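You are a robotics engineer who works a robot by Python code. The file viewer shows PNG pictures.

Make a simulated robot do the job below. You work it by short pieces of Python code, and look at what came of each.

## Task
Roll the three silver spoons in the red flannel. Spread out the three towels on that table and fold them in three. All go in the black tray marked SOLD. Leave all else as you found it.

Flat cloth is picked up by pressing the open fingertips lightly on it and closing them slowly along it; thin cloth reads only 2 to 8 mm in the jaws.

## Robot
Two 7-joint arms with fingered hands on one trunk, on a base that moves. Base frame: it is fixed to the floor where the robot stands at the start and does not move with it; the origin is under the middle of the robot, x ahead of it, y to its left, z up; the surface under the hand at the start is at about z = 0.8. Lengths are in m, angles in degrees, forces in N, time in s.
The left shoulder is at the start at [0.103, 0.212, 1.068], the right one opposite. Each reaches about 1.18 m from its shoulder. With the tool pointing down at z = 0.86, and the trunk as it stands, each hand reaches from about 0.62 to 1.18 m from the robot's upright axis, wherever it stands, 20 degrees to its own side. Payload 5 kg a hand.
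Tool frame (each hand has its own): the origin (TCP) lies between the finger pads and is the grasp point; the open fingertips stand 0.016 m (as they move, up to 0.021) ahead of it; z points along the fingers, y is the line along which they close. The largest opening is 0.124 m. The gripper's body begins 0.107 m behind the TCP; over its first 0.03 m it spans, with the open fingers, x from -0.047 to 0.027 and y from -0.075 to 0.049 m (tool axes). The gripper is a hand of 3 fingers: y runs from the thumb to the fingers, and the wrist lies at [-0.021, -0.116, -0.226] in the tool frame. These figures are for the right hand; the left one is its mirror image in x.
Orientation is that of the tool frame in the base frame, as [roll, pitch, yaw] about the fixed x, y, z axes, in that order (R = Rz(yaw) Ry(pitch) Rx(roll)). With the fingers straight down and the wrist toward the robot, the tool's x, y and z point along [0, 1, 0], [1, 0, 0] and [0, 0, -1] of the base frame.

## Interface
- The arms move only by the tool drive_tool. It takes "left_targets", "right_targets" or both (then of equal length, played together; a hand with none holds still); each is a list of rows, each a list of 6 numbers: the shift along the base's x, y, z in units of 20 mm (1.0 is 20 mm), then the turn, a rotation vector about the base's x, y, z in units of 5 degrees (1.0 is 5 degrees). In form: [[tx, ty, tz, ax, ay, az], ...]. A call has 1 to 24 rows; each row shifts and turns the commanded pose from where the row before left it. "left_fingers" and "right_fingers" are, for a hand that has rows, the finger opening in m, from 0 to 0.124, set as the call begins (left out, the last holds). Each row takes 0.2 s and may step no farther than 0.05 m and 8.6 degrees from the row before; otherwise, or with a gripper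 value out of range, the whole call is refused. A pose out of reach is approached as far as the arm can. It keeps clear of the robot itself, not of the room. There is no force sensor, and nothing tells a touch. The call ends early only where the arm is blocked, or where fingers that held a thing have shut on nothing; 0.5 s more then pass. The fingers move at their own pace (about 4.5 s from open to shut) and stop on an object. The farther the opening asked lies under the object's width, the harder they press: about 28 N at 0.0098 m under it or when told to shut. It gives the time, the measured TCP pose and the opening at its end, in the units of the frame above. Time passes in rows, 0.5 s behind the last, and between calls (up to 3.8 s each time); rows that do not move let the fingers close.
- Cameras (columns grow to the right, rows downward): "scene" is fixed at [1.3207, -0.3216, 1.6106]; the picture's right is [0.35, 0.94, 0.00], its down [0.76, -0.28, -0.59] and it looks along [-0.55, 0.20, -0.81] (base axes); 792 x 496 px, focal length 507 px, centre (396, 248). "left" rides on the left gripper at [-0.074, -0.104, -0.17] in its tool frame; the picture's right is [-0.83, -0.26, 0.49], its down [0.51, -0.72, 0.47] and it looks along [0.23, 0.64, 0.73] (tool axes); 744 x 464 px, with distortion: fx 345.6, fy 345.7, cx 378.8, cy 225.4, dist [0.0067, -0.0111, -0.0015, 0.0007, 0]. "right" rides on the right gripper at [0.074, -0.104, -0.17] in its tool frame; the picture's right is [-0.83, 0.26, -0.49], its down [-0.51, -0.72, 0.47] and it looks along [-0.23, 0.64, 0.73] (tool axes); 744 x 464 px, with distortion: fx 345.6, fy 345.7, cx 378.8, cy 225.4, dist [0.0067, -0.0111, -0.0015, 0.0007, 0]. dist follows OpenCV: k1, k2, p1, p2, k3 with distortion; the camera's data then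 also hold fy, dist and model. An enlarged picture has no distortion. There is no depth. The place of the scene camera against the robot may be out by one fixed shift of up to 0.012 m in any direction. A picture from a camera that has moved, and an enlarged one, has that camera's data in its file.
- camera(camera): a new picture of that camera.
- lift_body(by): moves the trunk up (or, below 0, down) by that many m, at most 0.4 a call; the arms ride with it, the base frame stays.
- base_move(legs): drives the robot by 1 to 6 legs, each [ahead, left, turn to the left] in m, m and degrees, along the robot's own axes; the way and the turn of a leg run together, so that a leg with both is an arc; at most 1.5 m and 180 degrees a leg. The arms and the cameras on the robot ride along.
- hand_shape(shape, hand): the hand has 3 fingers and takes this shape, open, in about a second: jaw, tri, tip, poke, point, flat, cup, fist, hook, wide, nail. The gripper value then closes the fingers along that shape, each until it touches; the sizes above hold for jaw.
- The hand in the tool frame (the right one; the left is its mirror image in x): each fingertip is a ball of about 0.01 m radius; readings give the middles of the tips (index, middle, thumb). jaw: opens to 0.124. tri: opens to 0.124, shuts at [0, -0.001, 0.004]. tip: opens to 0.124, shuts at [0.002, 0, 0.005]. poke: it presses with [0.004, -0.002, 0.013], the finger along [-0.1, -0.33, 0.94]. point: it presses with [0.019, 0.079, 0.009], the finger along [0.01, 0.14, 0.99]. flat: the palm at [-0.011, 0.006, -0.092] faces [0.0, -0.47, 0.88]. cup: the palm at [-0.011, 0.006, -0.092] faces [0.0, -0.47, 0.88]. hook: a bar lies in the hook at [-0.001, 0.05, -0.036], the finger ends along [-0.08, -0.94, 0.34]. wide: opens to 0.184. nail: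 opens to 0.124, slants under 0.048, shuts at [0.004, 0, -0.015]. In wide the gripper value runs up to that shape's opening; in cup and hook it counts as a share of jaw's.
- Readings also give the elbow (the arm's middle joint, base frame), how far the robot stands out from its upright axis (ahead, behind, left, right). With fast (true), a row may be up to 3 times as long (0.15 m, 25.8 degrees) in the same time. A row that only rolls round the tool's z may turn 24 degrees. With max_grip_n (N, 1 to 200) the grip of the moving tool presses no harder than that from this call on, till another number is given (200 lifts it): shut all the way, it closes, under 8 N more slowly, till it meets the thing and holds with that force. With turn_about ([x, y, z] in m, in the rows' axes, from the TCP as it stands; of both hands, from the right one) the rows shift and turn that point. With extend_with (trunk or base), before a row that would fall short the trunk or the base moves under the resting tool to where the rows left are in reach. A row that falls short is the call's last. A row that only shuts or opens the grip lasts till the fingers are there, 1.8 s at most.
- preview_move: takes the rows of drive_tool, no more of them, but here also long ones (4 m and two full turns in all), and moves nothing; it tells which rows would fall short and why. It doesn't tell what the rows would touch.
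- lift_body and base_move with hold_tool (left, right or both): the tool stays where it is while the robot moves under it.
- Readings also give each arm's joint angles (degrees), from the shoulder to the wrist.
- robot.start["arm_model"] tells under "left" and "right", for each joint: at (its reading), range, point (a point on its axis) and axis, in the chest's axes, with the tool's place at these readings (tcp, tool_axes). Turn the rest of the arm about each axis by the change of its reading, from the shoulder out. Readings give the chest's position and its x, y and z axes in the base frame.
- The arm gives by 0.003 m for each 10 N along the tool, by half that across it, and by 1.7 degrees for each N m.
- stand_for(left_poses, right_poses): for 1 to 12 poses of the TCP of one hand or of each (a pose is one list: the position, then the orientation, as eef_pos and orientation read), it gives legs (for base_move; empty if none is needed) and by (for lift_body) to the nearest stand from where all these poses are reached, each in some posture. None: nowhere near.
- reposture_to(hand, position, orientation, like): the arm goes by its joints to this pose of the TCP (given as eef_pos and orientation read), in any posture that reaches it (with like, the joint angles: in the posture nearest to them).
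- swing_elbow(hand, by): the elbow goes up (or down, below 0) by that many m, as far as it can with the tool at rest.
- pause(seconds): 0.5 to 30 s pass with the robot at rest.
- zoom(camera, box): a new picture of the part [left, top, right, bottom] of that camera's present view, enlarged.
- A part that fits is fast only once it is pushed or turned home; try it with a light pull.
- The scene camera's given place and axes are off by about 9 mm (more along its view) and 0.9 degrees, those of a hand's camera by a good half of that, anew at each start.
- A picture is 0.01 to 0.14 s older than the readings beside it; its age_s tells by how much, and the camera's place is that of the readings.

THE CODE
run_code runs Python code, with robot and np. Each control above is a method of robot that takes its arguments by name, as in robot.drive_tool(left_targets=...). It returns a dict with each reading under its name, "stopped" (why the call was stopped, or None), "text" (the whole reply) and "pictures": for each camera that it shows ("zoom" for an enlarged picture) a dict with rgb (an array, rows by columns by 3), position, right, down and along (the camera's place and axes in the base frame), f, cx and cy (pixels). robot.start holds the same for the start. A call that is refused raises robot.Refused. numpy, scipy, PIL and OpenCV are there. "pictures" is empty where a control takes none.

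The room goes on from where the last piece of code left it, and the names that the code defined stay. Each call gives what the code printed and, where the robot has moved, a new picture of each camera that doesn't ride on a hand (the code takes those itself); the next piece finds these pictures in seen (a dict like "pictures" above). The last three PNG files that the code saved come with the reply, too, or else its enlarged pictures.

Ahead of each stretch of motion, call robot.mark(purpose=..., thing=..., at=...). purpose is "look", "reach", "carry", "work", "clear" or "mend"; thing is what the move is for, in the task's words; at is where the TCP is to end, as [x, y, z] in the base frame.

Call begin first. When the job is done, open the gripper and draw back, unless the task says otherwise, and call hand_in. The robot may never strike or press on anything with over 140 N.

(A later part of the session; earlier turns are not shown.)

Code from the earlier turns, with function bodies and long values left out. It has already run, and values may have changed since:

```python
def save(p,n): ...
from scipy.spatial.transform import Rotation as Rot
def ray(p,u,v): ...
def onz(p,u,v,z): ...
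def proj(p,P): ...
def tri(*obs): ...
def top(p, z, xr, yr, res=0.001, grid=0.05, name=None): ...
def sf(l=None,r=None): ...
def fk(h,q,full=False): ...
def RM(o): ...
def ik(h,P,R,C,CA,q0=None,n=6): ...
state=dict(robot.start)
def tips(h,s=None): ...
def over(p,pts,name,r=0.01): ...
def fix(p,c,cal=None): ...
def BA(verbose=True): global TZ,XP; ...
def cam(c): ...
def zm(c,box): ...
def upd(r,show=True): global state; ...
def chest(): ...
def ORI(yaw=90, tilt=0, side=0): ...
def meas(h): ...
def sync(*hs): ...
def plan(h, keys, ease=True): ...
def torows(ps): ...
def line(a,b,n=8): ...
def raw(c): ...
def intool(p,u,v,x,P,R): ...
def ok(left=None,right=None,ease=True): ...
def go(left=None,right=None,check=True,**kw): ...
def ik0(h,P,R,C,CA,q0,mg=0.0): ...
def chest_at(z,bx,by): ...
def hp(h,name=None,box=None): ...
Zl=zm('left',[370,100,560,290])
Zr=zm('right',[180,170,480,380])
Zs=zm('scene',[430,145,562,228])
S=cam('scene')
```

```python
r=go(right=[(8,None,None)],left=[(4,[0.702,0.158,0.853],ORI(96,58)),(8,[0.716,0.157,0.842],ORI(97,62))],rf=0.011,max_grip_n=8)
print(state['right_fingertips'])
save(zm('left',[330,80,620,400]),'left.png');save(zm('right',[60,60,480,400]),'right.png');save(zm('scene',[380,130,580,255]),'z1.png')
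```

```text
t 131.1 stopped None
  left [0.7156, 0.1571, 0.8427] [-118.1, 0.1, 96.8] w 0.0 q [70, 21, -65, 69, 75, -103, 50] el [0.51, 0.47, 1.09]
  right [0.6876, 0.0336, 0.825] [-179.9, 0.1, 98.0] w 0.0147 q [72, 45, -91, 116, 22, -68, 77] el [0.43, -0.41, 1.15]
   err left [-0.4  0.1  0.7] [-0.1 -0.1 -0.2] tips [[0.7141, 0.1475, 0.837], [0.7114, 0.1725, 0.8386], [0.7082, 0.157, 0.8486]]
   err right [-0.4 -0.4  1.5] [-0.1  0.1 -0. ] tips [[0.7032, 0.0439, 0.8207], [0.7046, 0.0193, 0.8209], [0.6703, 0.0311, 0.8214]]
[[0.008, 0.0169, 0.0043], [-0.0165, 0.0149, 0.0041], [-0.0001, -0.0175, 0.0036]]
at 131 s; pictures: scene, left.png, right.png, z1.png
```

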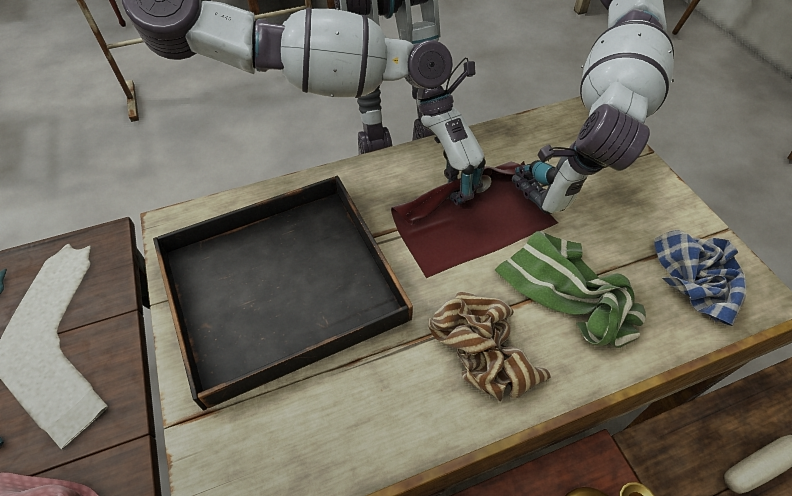

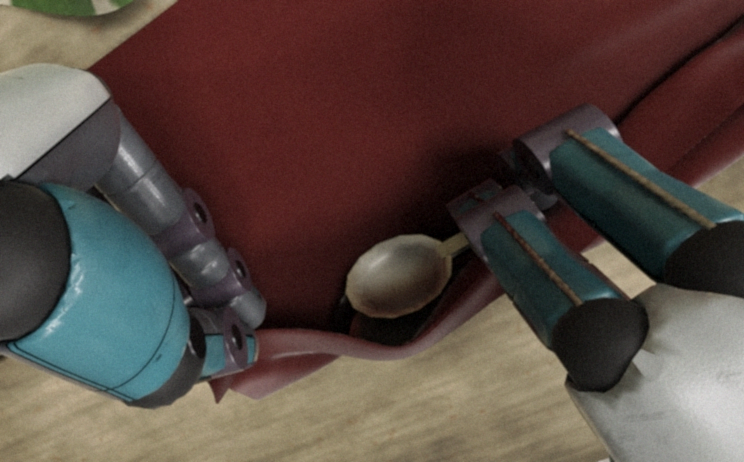

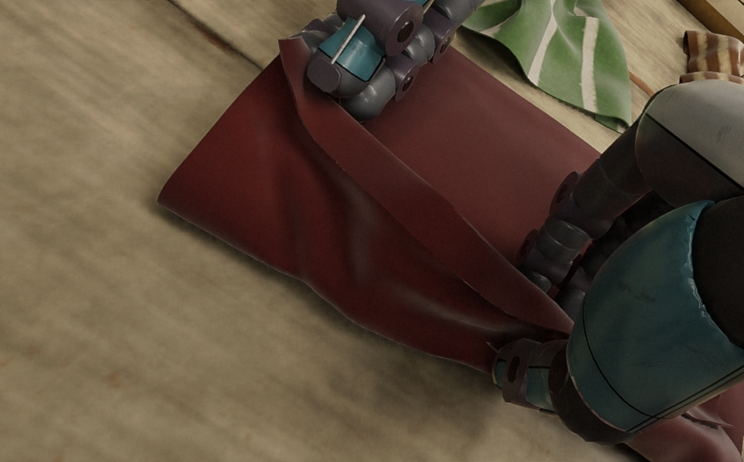

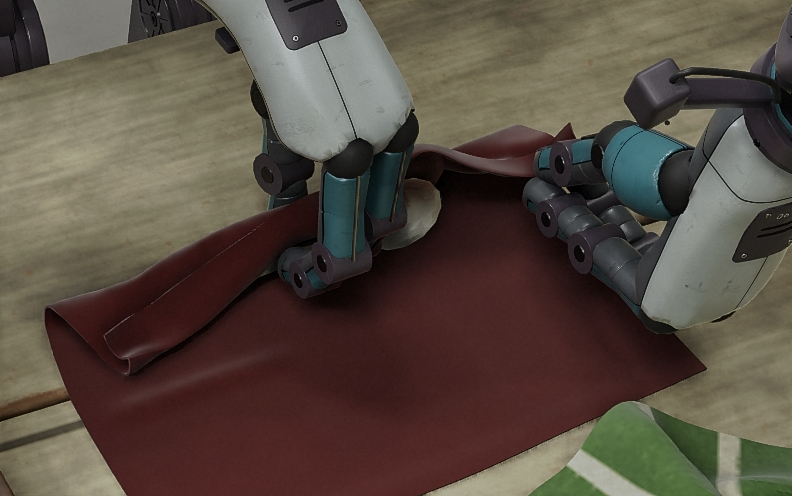

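```python
robot.mark(purpose='clear',thing='red flannel',at=[0.71,0.19,0.89])
r=go(left=[(2,[0.716,0.157,0.846],None),(8,None,None)],lf=0.022)
print(state['left_fingertips'])
r=go(left=[(4,[0.735,0.18,0.865],ORI(97,50)),(9,[0.70,0.20,0.90],ORI(97,22))])
save(zm('left',[300,80,744,400]),'left.png');save(zm('right',[60,60,480,400]),'right.png');save(zm('scene',[380,130,580,255]),'z1.png')
```

```text
t 132.8 stopped None
  left [0.7161, 0.1571, 0.8465] [-118.2, 0.1, 96.9] w 0.0216 q [70, 21, -65, 69, 75, -104, 51] el [0.51, 0.47, 1.09]
  right [0.6876, 0.0337, 0.825] [-179.9, 0.1, 98.0] w 0.0147 q [72, 45, -91, 116, 22, -68, 77] el [0.43, -0.41, 1.15]
   err left [0.1 0.1 0.5] [-0.1 -0.2 -0.1] tips [[0.7221, 0.1484, 0.825], [0.72, 0.173, 0.826], [0.7041, 0.1561, 0.8634]]
[[-0.0093, 0.0213, 0.0058], [0.0154, 0.0208, 0.0046], [0.0004, -0.0206, 0.0026]]
t 135.1 stopped None
  left [0.6994, 0.2003, 0.9001] [-158.5, -0.1, 97.1] w 0.0216 q [67, 38, -68, 109, 48, -92, 70] el [0.45, 0.6, 1.12]
  right [0.6871, 0.0337, 0.825] [-179.9, 0.1, 98.0] w 0.0145 q [72, 45, -91, 116, 22, -67, 77] el [0.43, -0.41, 1.15]
   err left [-0.6  0.3  0.1] [ 0.2 -0.5  0.1] tips [[0.7181, 0.1933, 0.8869], [0.715, 0.2178, 0.8882], [0.6794, 0.1982, 0.9052]]
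at 135 s; pictures: scene, left.png, right.png, z1.png
```

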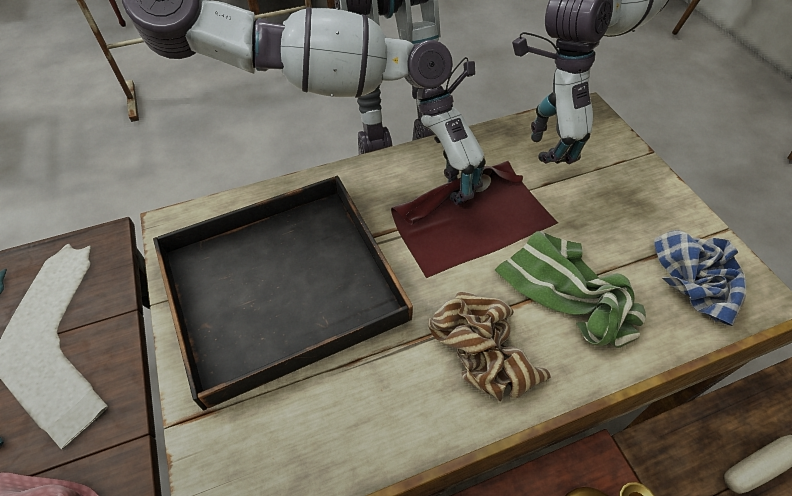

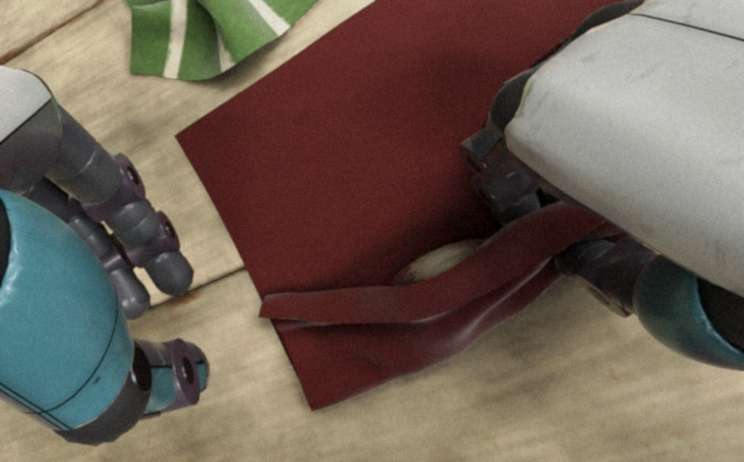

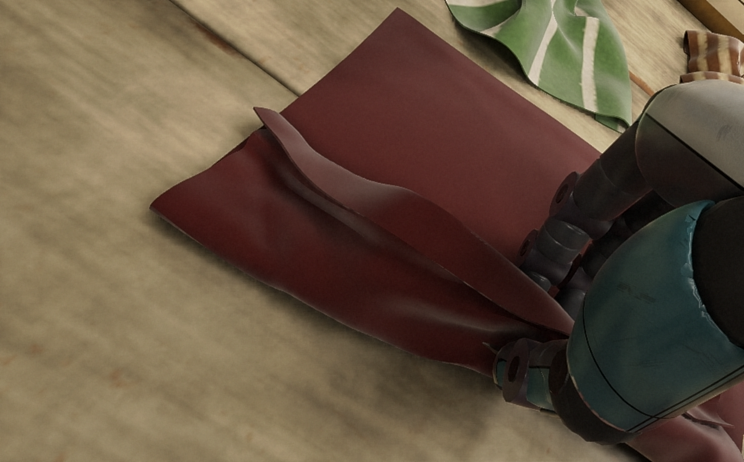

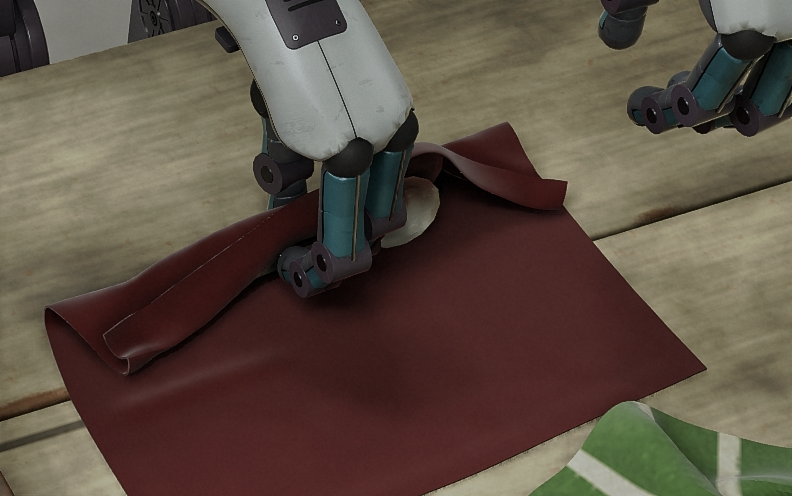

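```python
Zl=zm('left',[300,80,744,400]);Zr=zm('right',[60,60,480,400]);Zs=zm('scene',[380,130,580,255])
print('tab corner',tri((Zl,259,317),(Zr,254,107),(Zs,567,181)))
print('fold left end',tri((Zl,311,410),(Zr,150,208),(Zs,509,122)))
def curve3(pA,A,pB,B):
    # points of polyline A (pixels in pA) matched to polyline B in pB by epipolar crossing
    B=np.array(B,float); Bd=np.vstack([np.linspace(B[i],B[i+1],30) for i in range(len(B)-1)]); out=[]
    for a in A:
        c=[tri((pA,*a),(pB,*b)) for b in Bd]; k=int(np.argmin([x[1][0]+1e-6*i for i,x in enumerate(c)])); out.append((c[k][0].tolist(),c[k][1][0]))
    return out
for o in curve3(Zl,[(330,323),(400,322),(440,317),(490,293),(540,265)],Zr,[(254,107),(290,160),(320,192),(400,235),(480,293),(540,328)]): print(o)
print(tri((Zl,395,283),(Zs,436,190)))
```

```text
tab corner (array([0.6939, 0.1798, 0.8197]), [0.0011, 0.0013, 0.0011])
fold left end (array([0.6402, 0.1729, 0.815 ]), [0.0005, 0.0003, 0.0003])
([0.6776, 0.1448, 0.8294], 0.0001)
([0.6681, 0.1151, 0.8472], 0.0002)
([0.6652, 0.1, 0.8556], 0.0002)
([0.6678, 0.0778, 0.8518], 0.0001)
([0.6717, 0.0553, 0.8479], 0.0)
(array([0.6842, 0.1073, 0.8275]), [0.0016, 0.0016])
at 135 s; pictures: 262_zoom.png, 263_zoom.png, 264_zoom.png
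```

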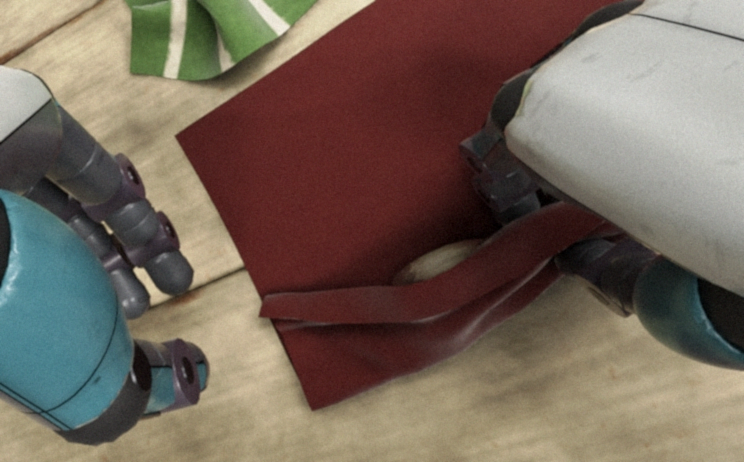

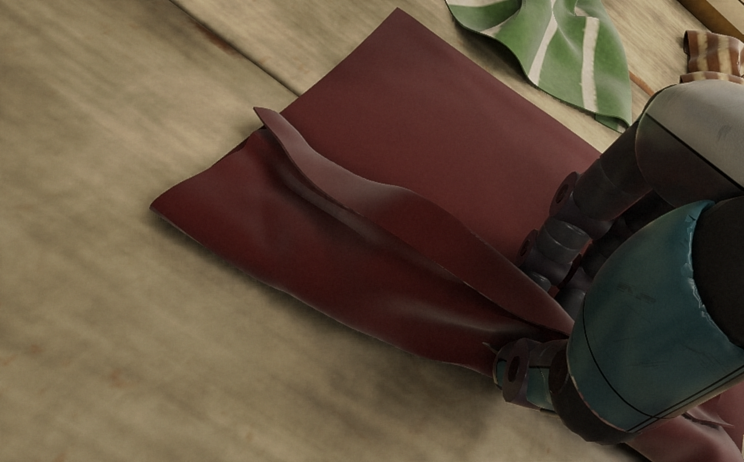

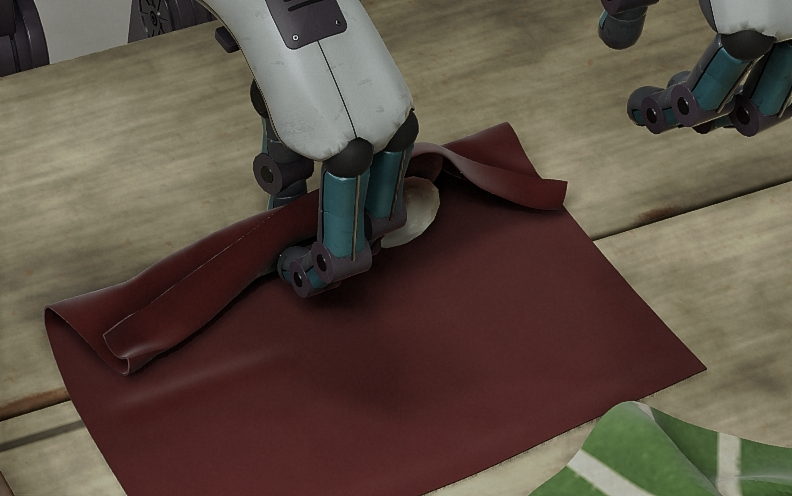

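```python
robot.mark(purpose='work',thing='red flannel',at=[0.75,0.04,0.84])
r=go(right=[(2,[0.6875,0.034,0.8255],None),(7,None,None)],rf=0.04)
save(zm('left',[300,80,744,400]),'left0.png')
r=go(right=[(3,[0.692,0.037,0.84],None),(7,[0.72,0.042,0.845],None),(11,[0.752,0.046,0.84],None),(14,[0.757,0.035,0.87],None),(19,[0.72,-0.06,0.885],None)])
save(zm('left',[300,80,744,400]),'left.png');save(zm('scene',[380,130,580,255]),'z1.png')
```

```text
t 136.5 stopped None
  left [0.7002, 0.2001, 0.9001] [-158.3, -0.2, 97.0] w 0.0216 q [67, 38, -67, 109, 48, -92, 69] el [0.45, 0.6, 1.12]
  right [0.6874, 0.0336, 0.8252] [-179.9, 0.1, 98.0] w 0.0409 q [72, 45, -91, 116, 22, -68, 77] el [0.43, -0.41, 1.15]
   err right [-0.1 -0.4 -0.3] [-0.1  0.1 -0. ] tips [[0.7152, 0.046, 0.8202], [0.719, 0.022, 0.8199], [0.6559, 0.0291, 0.8221]]
t 140.8 stopped None
  left [0.7, 0.2002, 0.8998] [-158.2, -0.2, 97.0] w 0.0216 q [67, 38, -67, 109, 48, -92, 69] el [0.45, 0.6, 1.12]
  right [0.7198, -0.06, 0.8851] [-179.9, 0.1, 98.0] w 0.0409 q [77, 56, -88, 118, 32, -62, 68] el [0.39, -0.47, 1.21]
   err right [-0.2  0.   0.1] [-0.1  0.1 -0. ] tips [[0.7476, -0.0476, 0.8801], [0.7514, -0.0716, 0.8798], [0.6883, -0.0645, 0.882]]
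at 141 s; pictures: scene, left0.png, left.png, z1.png
```

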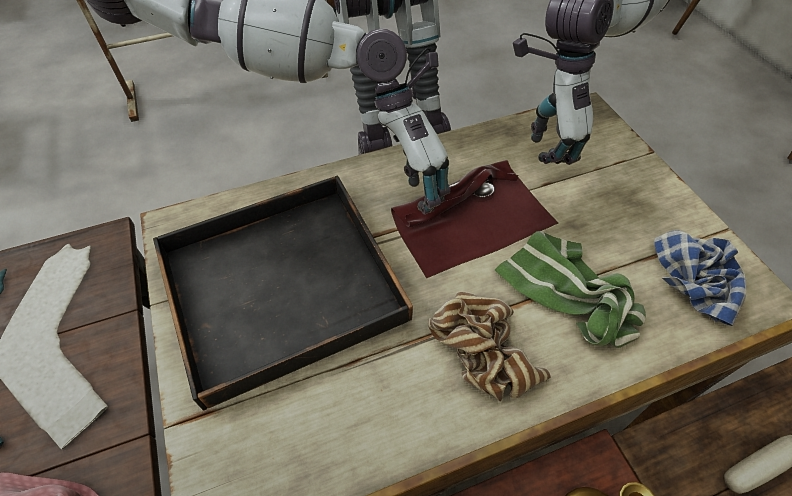

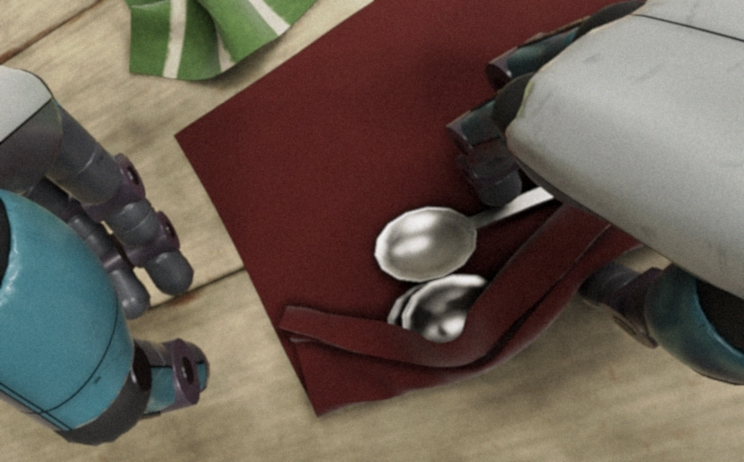

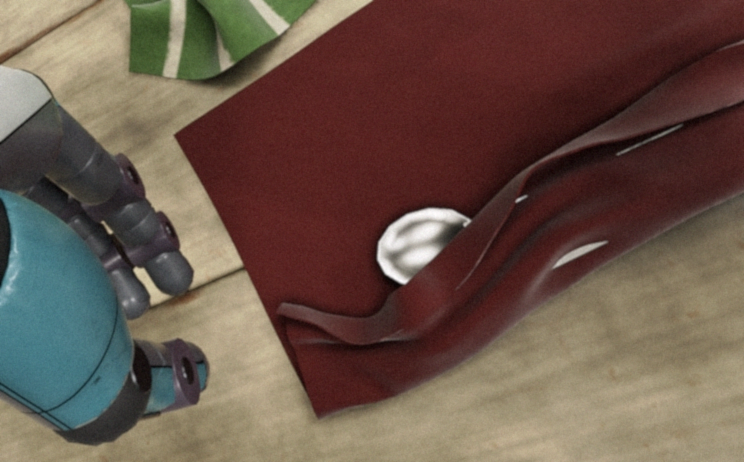

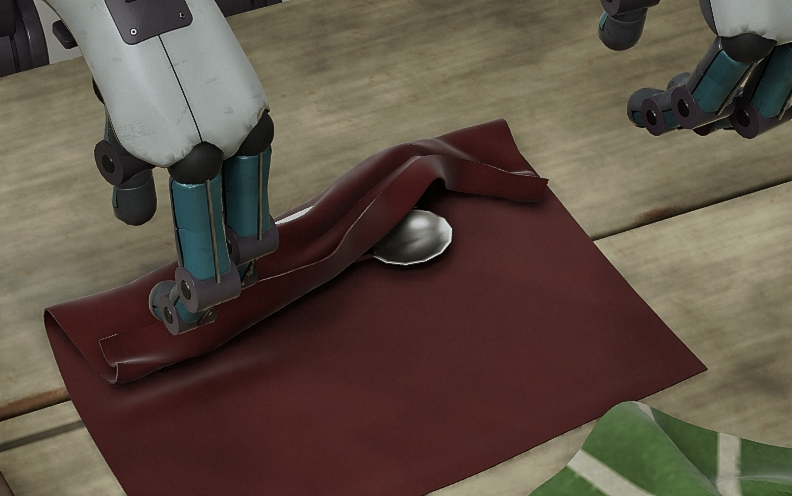

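```python
C,CA=chest()
def track(h,poses,q=None):
    q=np.array(q if q is not None else state[h+'_joint angles'],float); C,CA=chest()
    for P,R in poses:
        e,q=ik0(h,P,R,C,CA,q,mg=1); print(h,np.round(P,3),round(e,2),q.round().astype(int),(C+CA@fk(h,q,True)[2][3]).round(2))
    return q
track('right',[([0.70,0.04,0.83],ORI(y)) for y in range(95,276,30)]);
track('left',[([0.70,0.04,0.83],ORI(y)) for y in range(95,-86,-30)]);
Zl=zm('left',[380,120,744,400]);Zr=zm('right',[30,120,480,400]);Zs=zm('scene',[380,140,560,253])
save(Zl,'left.png');save(Zr,'right.png');save(Zs,'z1.png')
```

```text
right [0.7  0.04 0.83] 0.0 [ 72  44 -89 115  22 -70  79] [ 0.44 -0.4   1.14]
right [0.7  0.04 0.83] 0.0 [ 79  48 -96 112  36 -46  49] [ 0.44 -0.43  1.19]
right [0.7  0.04 0.83] 0.0 [ 84  48 -99 105  72 -34  -4] [ 0.45 -0.42  1.21]
right [0.7  0.04 0.83] 0.0 [ 79  44 -89  96 100 -49 -55] [ 0.46 -0.4   1.18]
right [0.7  0.04 0.83] 0.0 [ 80  37 -88  86 109 -69 -86] [ 0.49 -0.35  1.17]
right [0.7  0.04 0.83] 0.0 [  82   30  -91   79  109  -86 -109] [ 0.53 -0.3   1.18]
right [0.7  0.04 0.83] 0.0 [  85   24  -96   77  104  -97 -131] [ 0.55 -0.26  1.19]
left [0.7  0.04 0.83] 0.0 [ 64  23 -80 107  15 -89  83] [0.47 0.48 1.05]
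left [0.7  0.04 0.83] 0.0 [ 68  29 -84 108  25 -67  59] [0.48 0.53 1.09]
left [0.7  0.04 0.83] 0.0 [ 75  32 -89 103  47 -47  25] [0.49 0.55 1.14]
left [0.7  0.04 0.83] 0.0 [ 75  30 -85  95  79 -48 -27] [0.5  0.54 1.13]
left [0.7  0.04 0.83] 0.0 [ 74  24 -81  84  97 -65 -66] [0.52 0.49 1.12]
left [0.7  0.04 0.83] 0.0 [ 77  17 -83  74 102 -82 -93] [0.54 0.44 1.13]
left [0.7  0.04 0.83] 0.0 [  80   10  -87   67  101  -97 -118] [0.56 0.38 1.15]
at 141 s; pictures: left.png, right.png, z1.png
```

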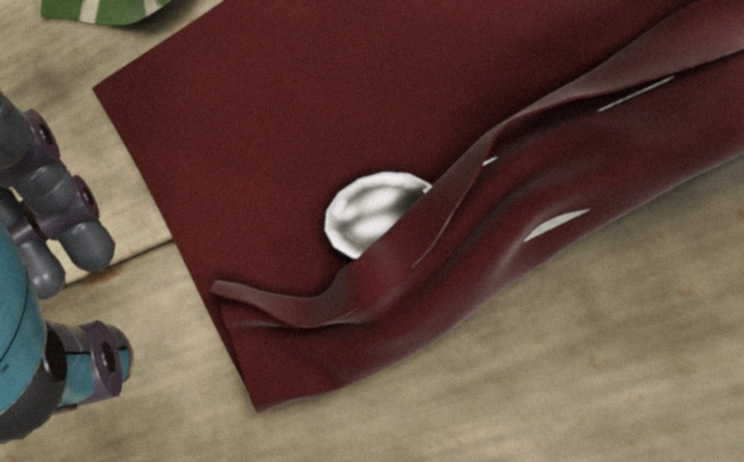

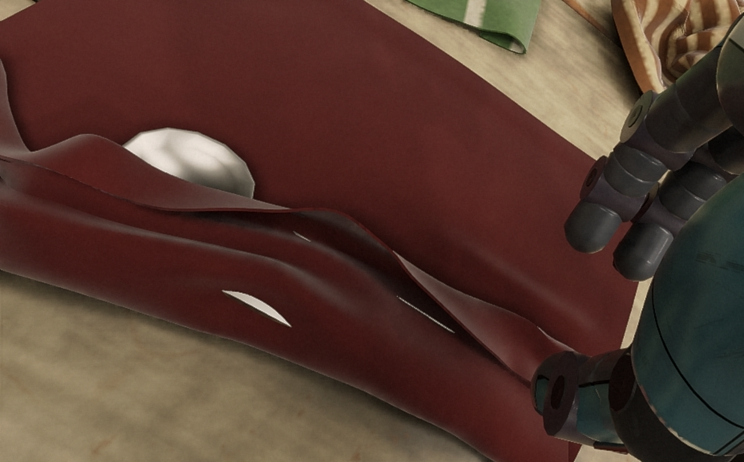

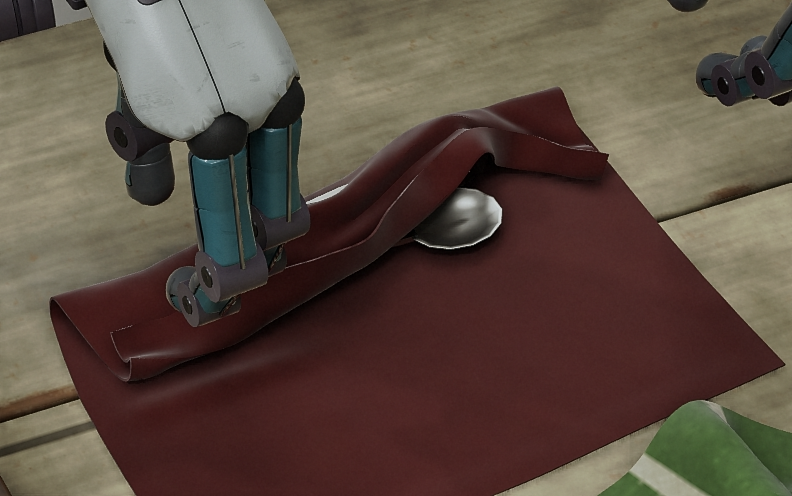

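```python
A=[(412,266),(450,220),(480,162),(500,126),(560,107),(620,88),(700,60)]
B=[(0,157),(60,175),(130,205),(200,211),(290,210),(330,212),(395,252),(440,303),(500,365),(530,385)]
for o in curve3(Zl,A,Zr,B): print(o)
print('poke',tri((Zl,524,241),(Zr,223,291)),tri((Zl,588,210),(Zr,291,326)),tri((Zl,598,111),(Zr,396,297)))
```

```text
([0.6733, 0.087, 0.8311], 0.0)
([0.685, 0.067, 0.8331], 0.0)
([0.7018, 0.0477, 0.834], 0.0002)
([0.7125, 0.0344, 0.832], 0.0)
([0.7096, 0.0175, 0.8412], 0.0001)
([0.7079, -0.0006, 0.8433], 0.0001)
([0.7091, -0.0367, 0.8228], 0.0001)
poke (array([0.6689, 0.0448, 0.8228]), [0.0007, 0.0007]) (array([0.6723, 0.0192, 0.82  ]), [0.001, 0.001]) (array([ 0.7068, -0.0055,  0.8124]), [0.0008, 0.0008])
at 141 s; pictures: none, as the robot has not moved
```

```python
for o in curve3(Zs,[(415,178),(390,213),(360,245),(300,265),(245,283)],Zr,B): print(o)
robot.mark(purpose='mend',thing='red flannel',at=[0.71,0.025,0.833])
r=go(right=[(9,[0.72,-0.17,0.92],ORI(150)),(15,[0.72,-0.18,0.925],ORI(185))],left=[(9,[0.712,0.05,0.885],ORI(95,0)),(12,[0.712,0.026,0.862],None),(16,[0.712,0.024,0.8335],None)],lf=0.032)
save(zm('left',[260,160,620,440]),'left.png');save(zm('scene',[380,140,560,253]),'z1.png')
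```

```text
([0.6832, 0.0694, 0.8329], 0.0001)
([0.7007, 0.0484, 0.8344], 0.0001)
([0.7126, 0.0282, 0.8326], 0.0002)
([0.7131, -0.0018, 0.8311], 0.0002)
([0.7098, -0.0276, 0.8252], 0.0002)
t 144.4 stopped None
  left [0.7117, 0.0234, 0.8337] [180.0, 0.0, 95.0] w 0.0315 q [65, 20, -80, 104, 16, -89, 83] el [0.48, 0.46, 1.05]
  right [0.72, -0.1807, 0.9255] [180.0, 0.0, -175.1] w 0.0409 q [87, 61, -90, 93, 118, -62, -76] el [0.38, -0.5, 1.27]
   err left [-0.3 -0.6  0.2] [ 0. -0. -0.] tips [[0.7389, 0.0167, 0.8287], [0.7361, 0.0416, 0.8281], [0.6849, 0.0213, 0.8313]]
   err right [ 0.  -0.7  0.5] [ 0.  -0.  -0.1] tips [[0.7091, -0.1522, 0.9206], [0.7333, -0.1498, 0.9202], [0.7228, -0.2124, 0.9223]]
at 144 s; pictures: scene, left.png, z1.png
```

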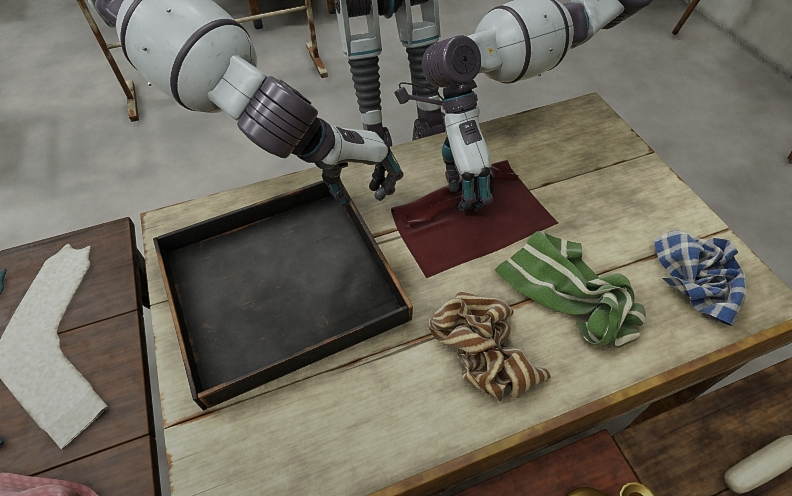

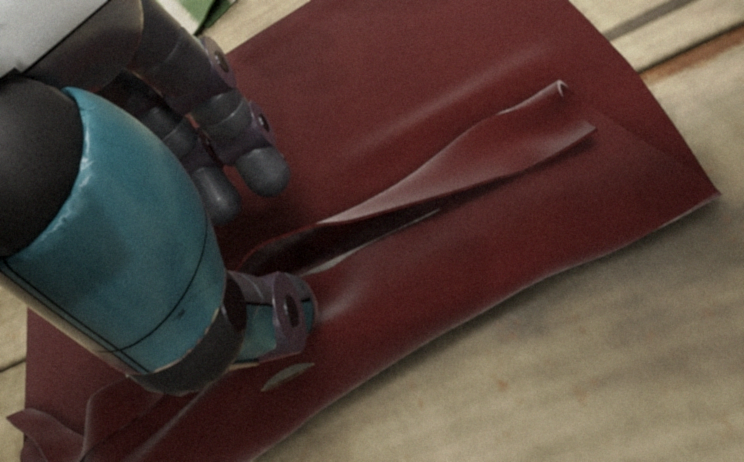

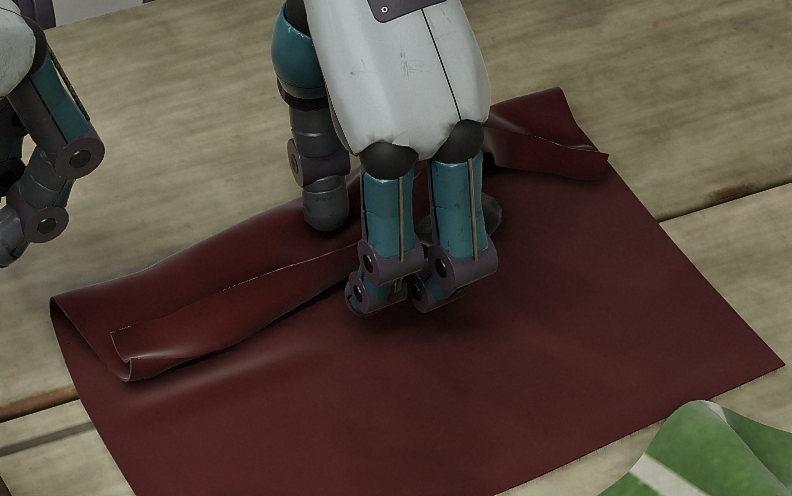

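```python
r=go(left=[(2,[0.712,0.024,0.8305],None),(9,None,None)],lf=0.0,max_grip_n=10)
r=go(left=[(4,[0.705,0.023,0.858],None),(8,[0.665,0.02,0.885],ORI(95,0))])
save(zm('left',[260,160,620,440]),'left.png');save(zm('scene',[380,120,580,245]),'z1.png');save(cam('right'),'right.png')
```

```text
t 146.6 stopped None
  left [0.712, 0.0242, 0.831] [180.0, 0.0, 95.1] w 0.0 q [64, 20, -80, 104, 16, -89, 83] el [0.48, 0.46, 1.05]
  right [0.72, -0.1806, 0.9253] [-180.0, 0.0, -175.2] w 0.0409 q [87, 61, -90, 93, 118, -62, -76] el [0.37, -0.5, 1.27]
   err left [0.  0.2 0.5] [ 0.  -0.   0.1] tips [[0.7177, 0.0164, 0.8264], [0.7128, 0.04, 0.8262], [0.7012, 0.0241, 0.8273]]
t 148.7 stopped None
  left [0.6646, 0.0203, 0.8849] [179.9, 0.0, 95.0] w 0.0 q [66, 21, -80, 113, 17, -98, 85] el [0.49, 0.47, 1.06]
  right [0.72, -0.1806, 0.9254] [-180.0, 0.0, -175.2] w 0.0409 q [88, 61, -90, 93, 118, -62, -76] el [0.37, -0.5, 1.27]
   err left [-0.4  0.3 -0.1] [ 0.  -0.1 -0. ] tips [[0.6706, 0.0119, 0.8797], [0.6662, 0.0349, 0.8803], [0.6545, 0.0205, 0.8809]]
at 149 s; pictures: scene, left.png, z1.png, right.png
```

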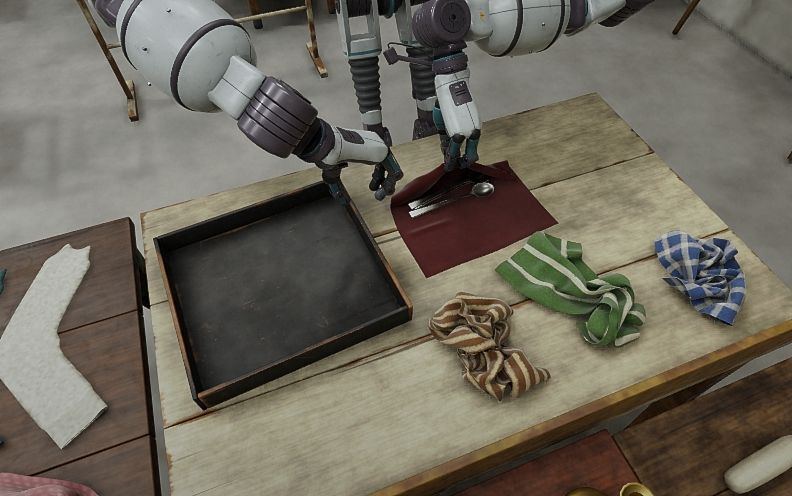

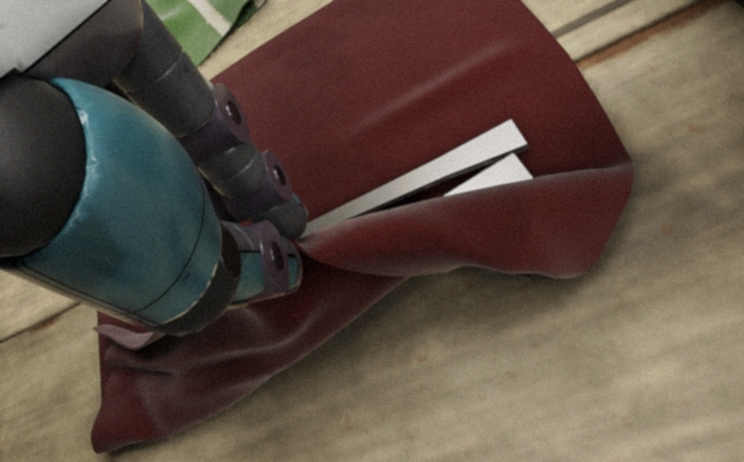

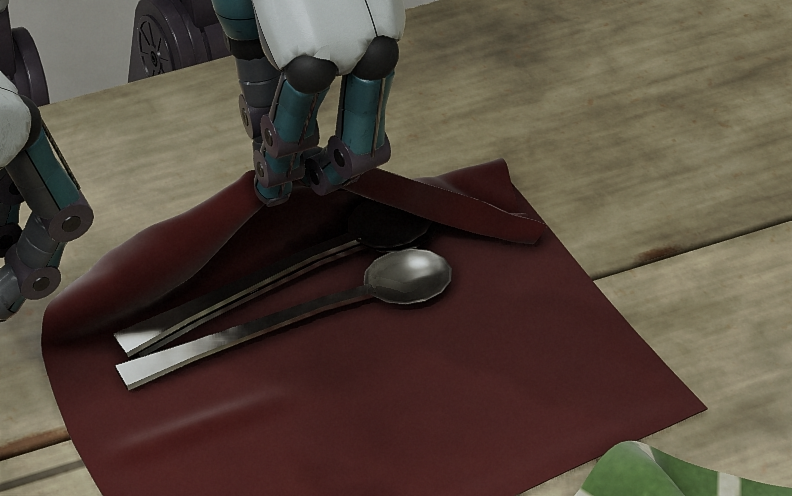

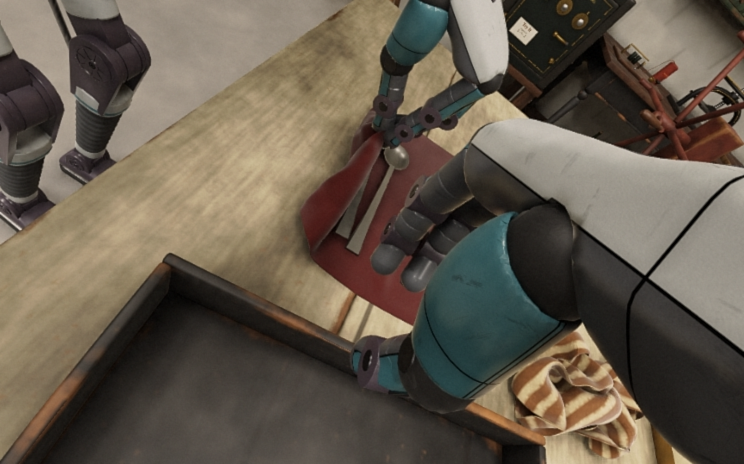

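```python
r=go(left=[(4,[0.615,0.016,0.882],None),(9,[0.572,0.012,0.845],ORI(95,-8))])
save(zm('left',[200,160,680,460]),'left.png');save(zm('scene',[360,110,570,242]),'z1.png');save(zm('right',[220,30,520,330]),'right.png')
```

```text
t 151.1 stopped None
  left [0.5721, 0.012, 0.846] [172.0, 0.1, 95.1] w 0.0 q [60, 20, -90, 121, 1, -104, 94] el [0.45, 0.46, 1.02]
  right [0.7201, -0.1806, 0.9255] [-180.0, 0.0, -175.2] w 0.0409 q [87, 61, -90, 93, 118, -62, -76] el [0.38, -0.5, 1.27]
   err left [0.1 0.  1. ] [-0.1 -0.   0.1] tips [[0.5787, 0.0036, 0.8416], [0.5737, 0.0279, 0.8407], [0.5627, 0.0123, 0.8406]]
at 151 s; pictures: scene, left.png, z1.png, right.png
```

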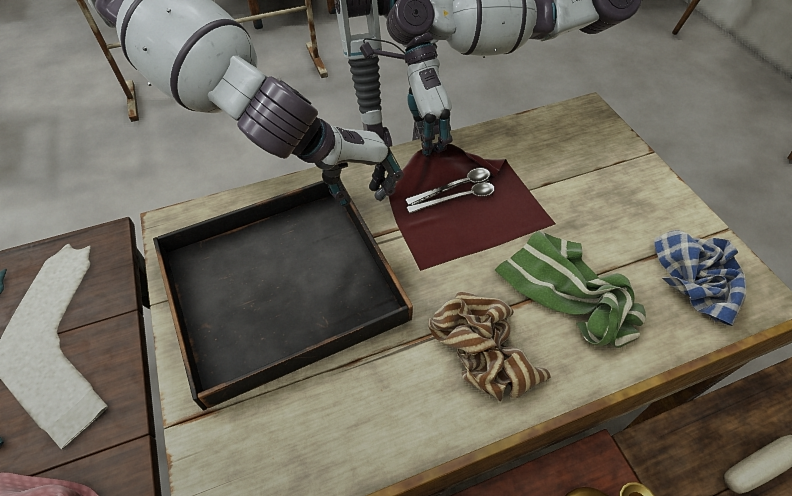

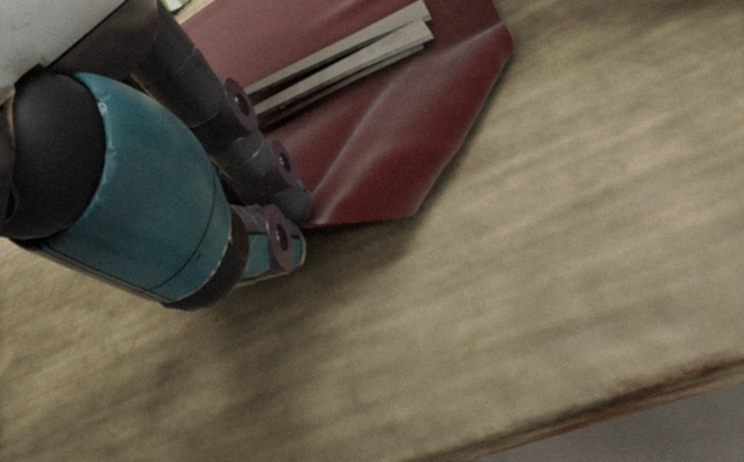

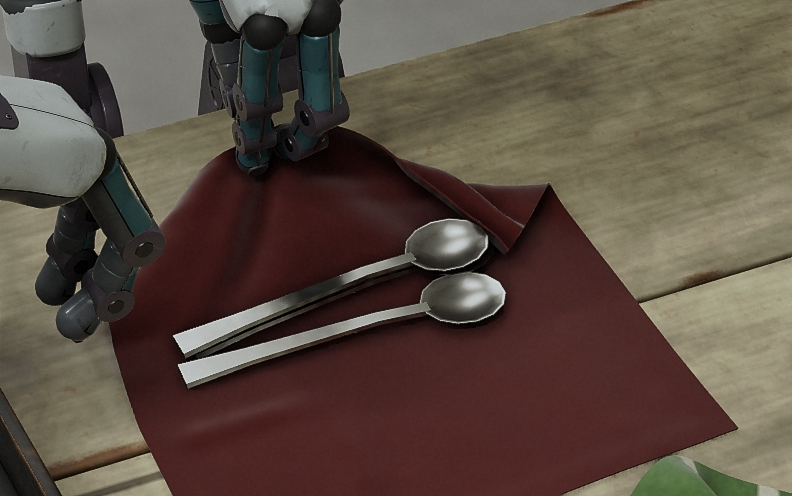

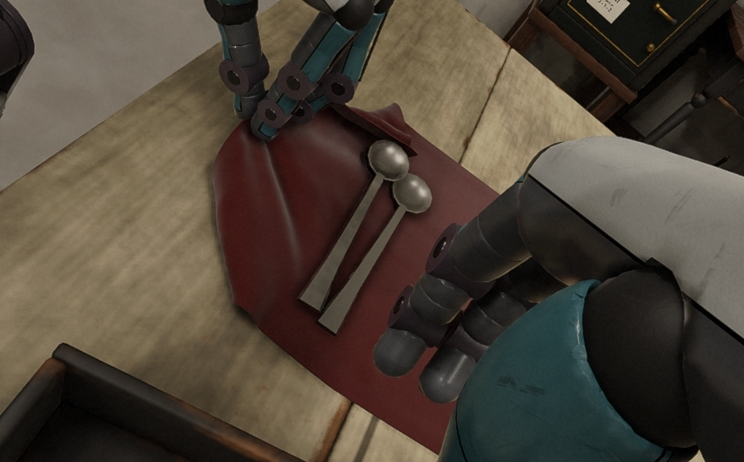

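```python
Zs=zm('scene',[395,150,527,233]);save(Zs,'z1.png');Zr=zm('right',[320,100,420,270]);save(Zr,'right.png')
def spheres(h,P,R,el=None,w=0.02):
    m=np.array([1 if h=='right' else -1,1,1]); S=[]
    def cap(a,b,r,n=5):
        for t in np.linspace(0,1,n): S.append((P+R@(m*(np.array(a)*(1-t)+np.array(b)*t)),r))
    cap((-0.021,-0.116,-0.226),(-0.021,-0.116,-0.226),0.062,1); cap((-0.02,-0.083,-0.182),(-0.01,-0.06,-0.16),0.042,2)
    cap((-0.01,-0.06,-0.16),(-0.005,0.035,-0.10),0.035); cap((0.005,-0.04,-0.11),(0,-0.045-w/2,-0.05),0.022); cap((0,-0.045-w/2,-0.05),(0,-0.01-w/2,0.0),0.013)
    for x in (0.009,-0.016):
        cap((x,0.06,-0.078),(x,0.042+w/2,-0.043),0.014,3); cap((x,0.042+w/2,-0.043),(x,0.01+w/2,0.004),0.012,4)
    cap((0.074,-0.104,-0.17),(0.08,-0.125,-0.20),0.022,2); cap((0.08,-0.125,-0.20),(0.0,-0.09,-0.19),0.01)
    if el is not None:
        W=P+R@(m*np.array([-0.021,-0.116,-0.226]))
        for t in np.linspace(0.15,1,8): S.append((W*(1-t)+np.array(el)*t,0.068))
    return S
def gap(Pl,Rl,Pr,Rr,wl=0.0,wr=0.02,ell=None,elr=None):
    a=spheres('left',np.array(Pl),Rl,ell,wl);b=spheres('right',np.array(Pr),Rr,elr,wr)
    return round(min(np.linalg.norm(p-q)-r1-r2 for p,r1 in a for q,r2 in b),3)
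def lowest(h,P,R,w=0.0): return round(min(p[2]-r for p,r in spheres(h,np.array(P),R,None,w)),3)
def RX(a): return Rot.from_euler('x',a,degrees=True).as_matrix()
def RY(a): return Rot.from_euler('y',a,degrees=True).as_matrix()
def RZ(a): return Rot.from_euler('z',a,degrees=True).as_matrix()
for lean,t in ((0,-8),(-30,-20),(-45,-20),(-40,-30),(-55,-15),(0,-30)):
    Rl=RX(lean)@ORI(95,t);Pl=[0.562,0.014,0.84]
    e,q=ik0('left',Pl,Rl,*chest(),state['left_joint angles'],1)
    print(lean,t,gap(Pl,Rl,[0.70,0.035,0.80],ORI(273)),gap(Pl,Rl,[0.665,-0.005,0.815],ORI(95)),lowest('left',Pl,Rl),round(e,2),q.round())
```

```text
0 -8 0.013 -0.02 0.825 0.0 [  60.   21.  -91.  121.   -0. -104.   94.]
-30 -20 0.027 -0.001 0.819 0.0 [ 47.  31. -87. 125. -24. -80. 114.]
-45 -20 0.024 0.011 0.816 0.0 [ 34.  34. -75. 124. -31. -63. 122.]
-40 -30 0.035 0.011 0.818 0.0 [ 42.  31. -88. 122. -41. -78. 127.]
-55 -15 0.02 0.011 0.813 0.0 [ 30.  37. -69. 122. -28. -48. 127.]
0 -30 0.04 -0.001 0.822 0.0 [  60.   18. -104.  119.  -25. -109.  100.]
at 151 s; pictures: z1.png, right.png
```

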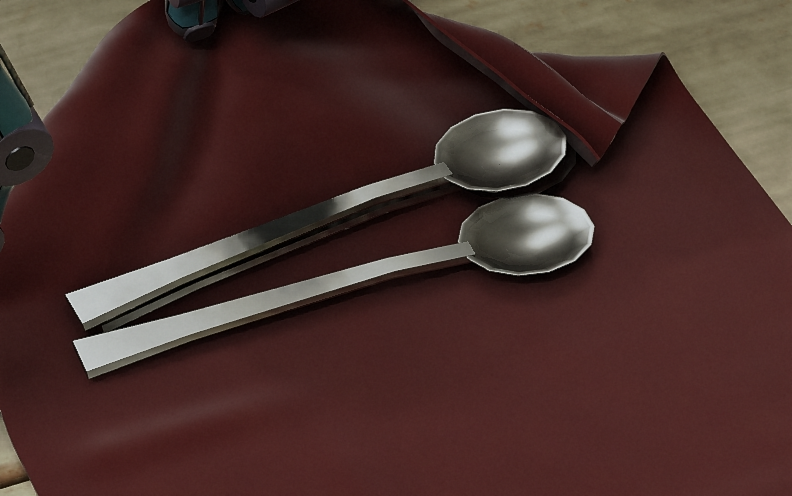

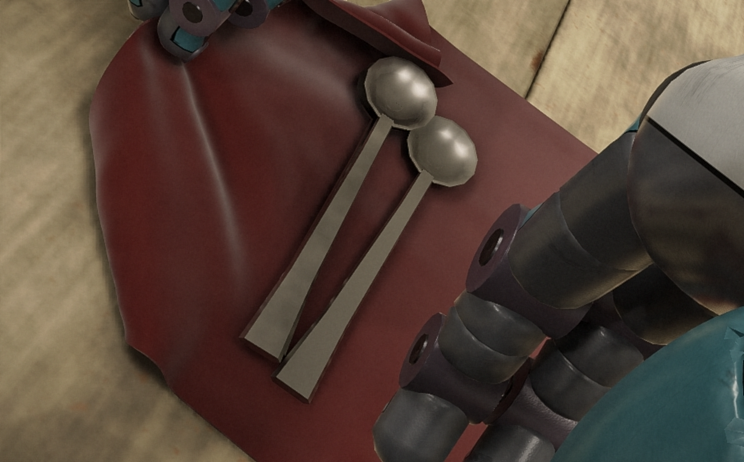

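```python
Bn=tri((Zs,472,248),(Zr,427,173));Be=tri((Zs,80,356),(Zr,292,390));Cn=tri((Zs,448,168),(Zr,387,118));Ce=tri((Zs,73,309),(Zr,262,348))
print('B',Bn,Be,'\nC',Cn,Ce)
print(onz(Zs,472,248,0.8135),onz(Zs,80,356,0.808),onz(Zs,448,168,0.823),onz(Zs,73,309,0.812))
print('Btip',onz(Zs,594,222,0.81),'Ctip',onz(Zs,566,140,0.819))
S=cam('scene');top(zm('scene',[360,120,580,280]),0.806,(0.52,0.88),(-0.17,0.24),res=0.0005,grid=0.02,name='top.png');
```

```text
B (array([0.6973, 0.063 , 0.8144]), [0.0015, 0.0015]) (array([ 0.6936, -0.0809,  0.8115]), [0.0013, 0.0013]) 
C (array([0.6672, 0.0666, 0.8229]), [0.0017, 0.0017]) (array([ 0.6758, -0.0765,  0.8155]), [0.0007, 0.0007])
[0.69518122 0.06479705 0.8135    ] [ 0.68983014 -0.0786597   0.808     ] [0.66544263 0.06814051 0.823     ] [ 0.67240391 -0.07474694  0.812     ]
Btip [0.69602098 0.11187002 0.81      ] Ctip [0.66411402 0.11509803 0.819     ]
at 151 s; pictures: top.png
```

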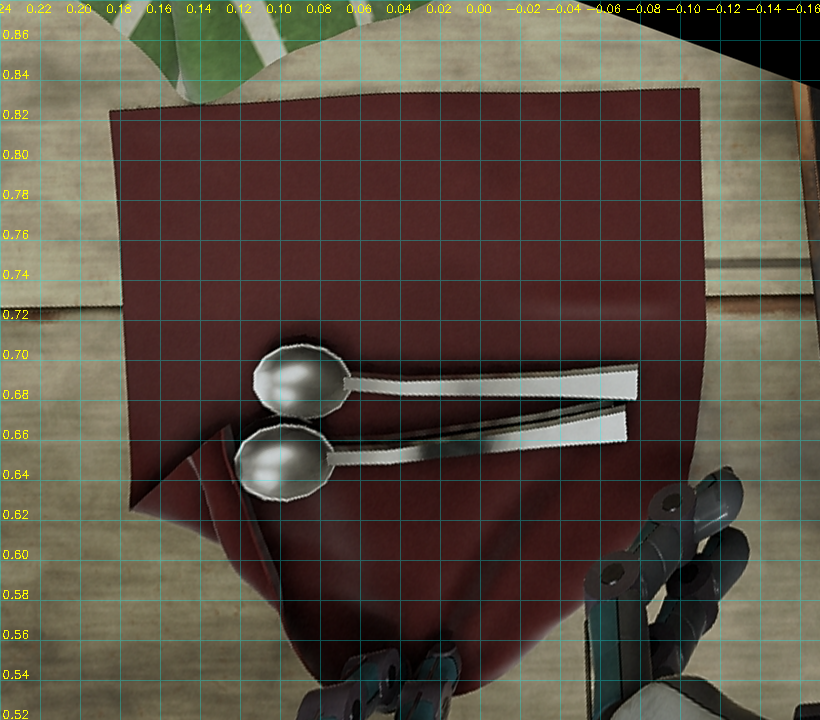

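```python
for lean,t in ((0,-8),(0,-25),(-20,-25),(-30,-25),(-40,-25)):
    Rl=RX(lean)@ORI(95,t);Pl=[0.565,0.014,0.838]
    print(lean,t,'rake',gap(Pl,Rl,[0.754,0.05,0.82],ORI(268),wr=0.12),'pick',gap(Pl,Rl,[0.728,0.04,0.80],ORI(268),wr=0.03),'place',[gap(Pl,Rl,[0.665,-0.004,0.815],ORI(90,tr),wr=0.03) for tr in (0,10,20)])
go(right=[(12,[0.765,0.03,0.89],ORI(268)),(16,[0.754,0.05,0.82],None)],dry=True)
```

```text
0 -8 rake 0.031 pick 0.036 place [np.float64(-0.025), np.float64(-0.014), np.float64(-0.008)]
0 -25 rake 0.048 pick 0.058 place [np.float64(-0.009), np.float64(-0.0), np.float64(0.007)]
-20 -25 rake 0.044 pick 0.056 place [np.float64(-0.005), np.float64(0.006), np.float64(0.016)]
-30 -25 rake 0.043 pick 0.055 place [np.float64(-0.0), np.float64(0.01), np.float64(0.019)]
-40 -25 rake 0.042 pick 0.055 place [np.float64(0.002), np.float64(0.012), np.float64(0.024)]
right rows 16 max step 0.023 9.6
every row is in reach
right fingertips at the last pose, as now bent (base frame): [[0.725, 0.043, 0.815], [0.725, 0.067, 0.815], [0.785, 0.048, 0.817]]
at 151 s; pictures: scene
```

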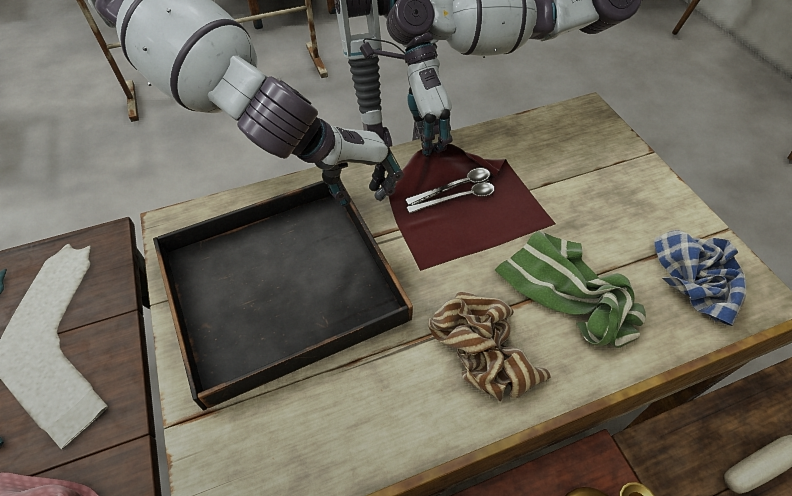

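```python
robot.mark(purpose='mend',thing='silver spoons',at=[0.729,0.05,0.82])
upd(robot.hand_shape(shape='nail',hand='right'),False)
r=go(right=[(8,[0.75,-0.05,0.905],ORI(232)),(14,[0.732,0.04,0.868],ORI(268)),(18,[0.729,0.05,0.845],None)],left=[(10,[0.568,0.014,0.838],RX(-30)@ORI(95,-25))],rf=0.07)
print(state['right_fingertips'])
Zr=zm('right',[150,160,520,440]);save(Zr,'right.png');Zl=cam('left');save(Zl,'left.png');save(zm('scene',[380,130,560,243]),'z1.png')
```

```text
t 156.3 stopped None
  left [0.5676, 0.0146, 0.8384] [157.6, 29.9, 95.7] w 0.0 q [51, 30, -94, 123, -29, -85, 120] el [0.38, 0.54, 1.0]
  right [0.7284, 0.0499, 0.8446] [-180.0, -0.2, -92.1] w 0.0706 q [88, 22, -97, 72, 108, -96, -129] el [0.56, -0.24, 1.21]
   err left [-0.4  0.6  0.4] [-0.  -0.2  0.1] tips [[0.5754, 0.0059, 0.8401], [0.5706, 0.0264, 0.8268], [0.5602, 0.0111, 0.8313]]
   err right [-0.6 -0.1 -0.4] [-0.2  0.  -0.1] tips [[0.6846, 0.0512, 0.841], [0.7325, 0.0632, 0.9016], [0.775, 0.0501, 0.8427]]
[[0.0003, 0.0438, 0.0036], [-0.0132, -0.0036, -0.057], [-0.0019, -0.0466, 0.0019]]
at 156 s; pictures: scene, right.png, left.png, z1.png
```

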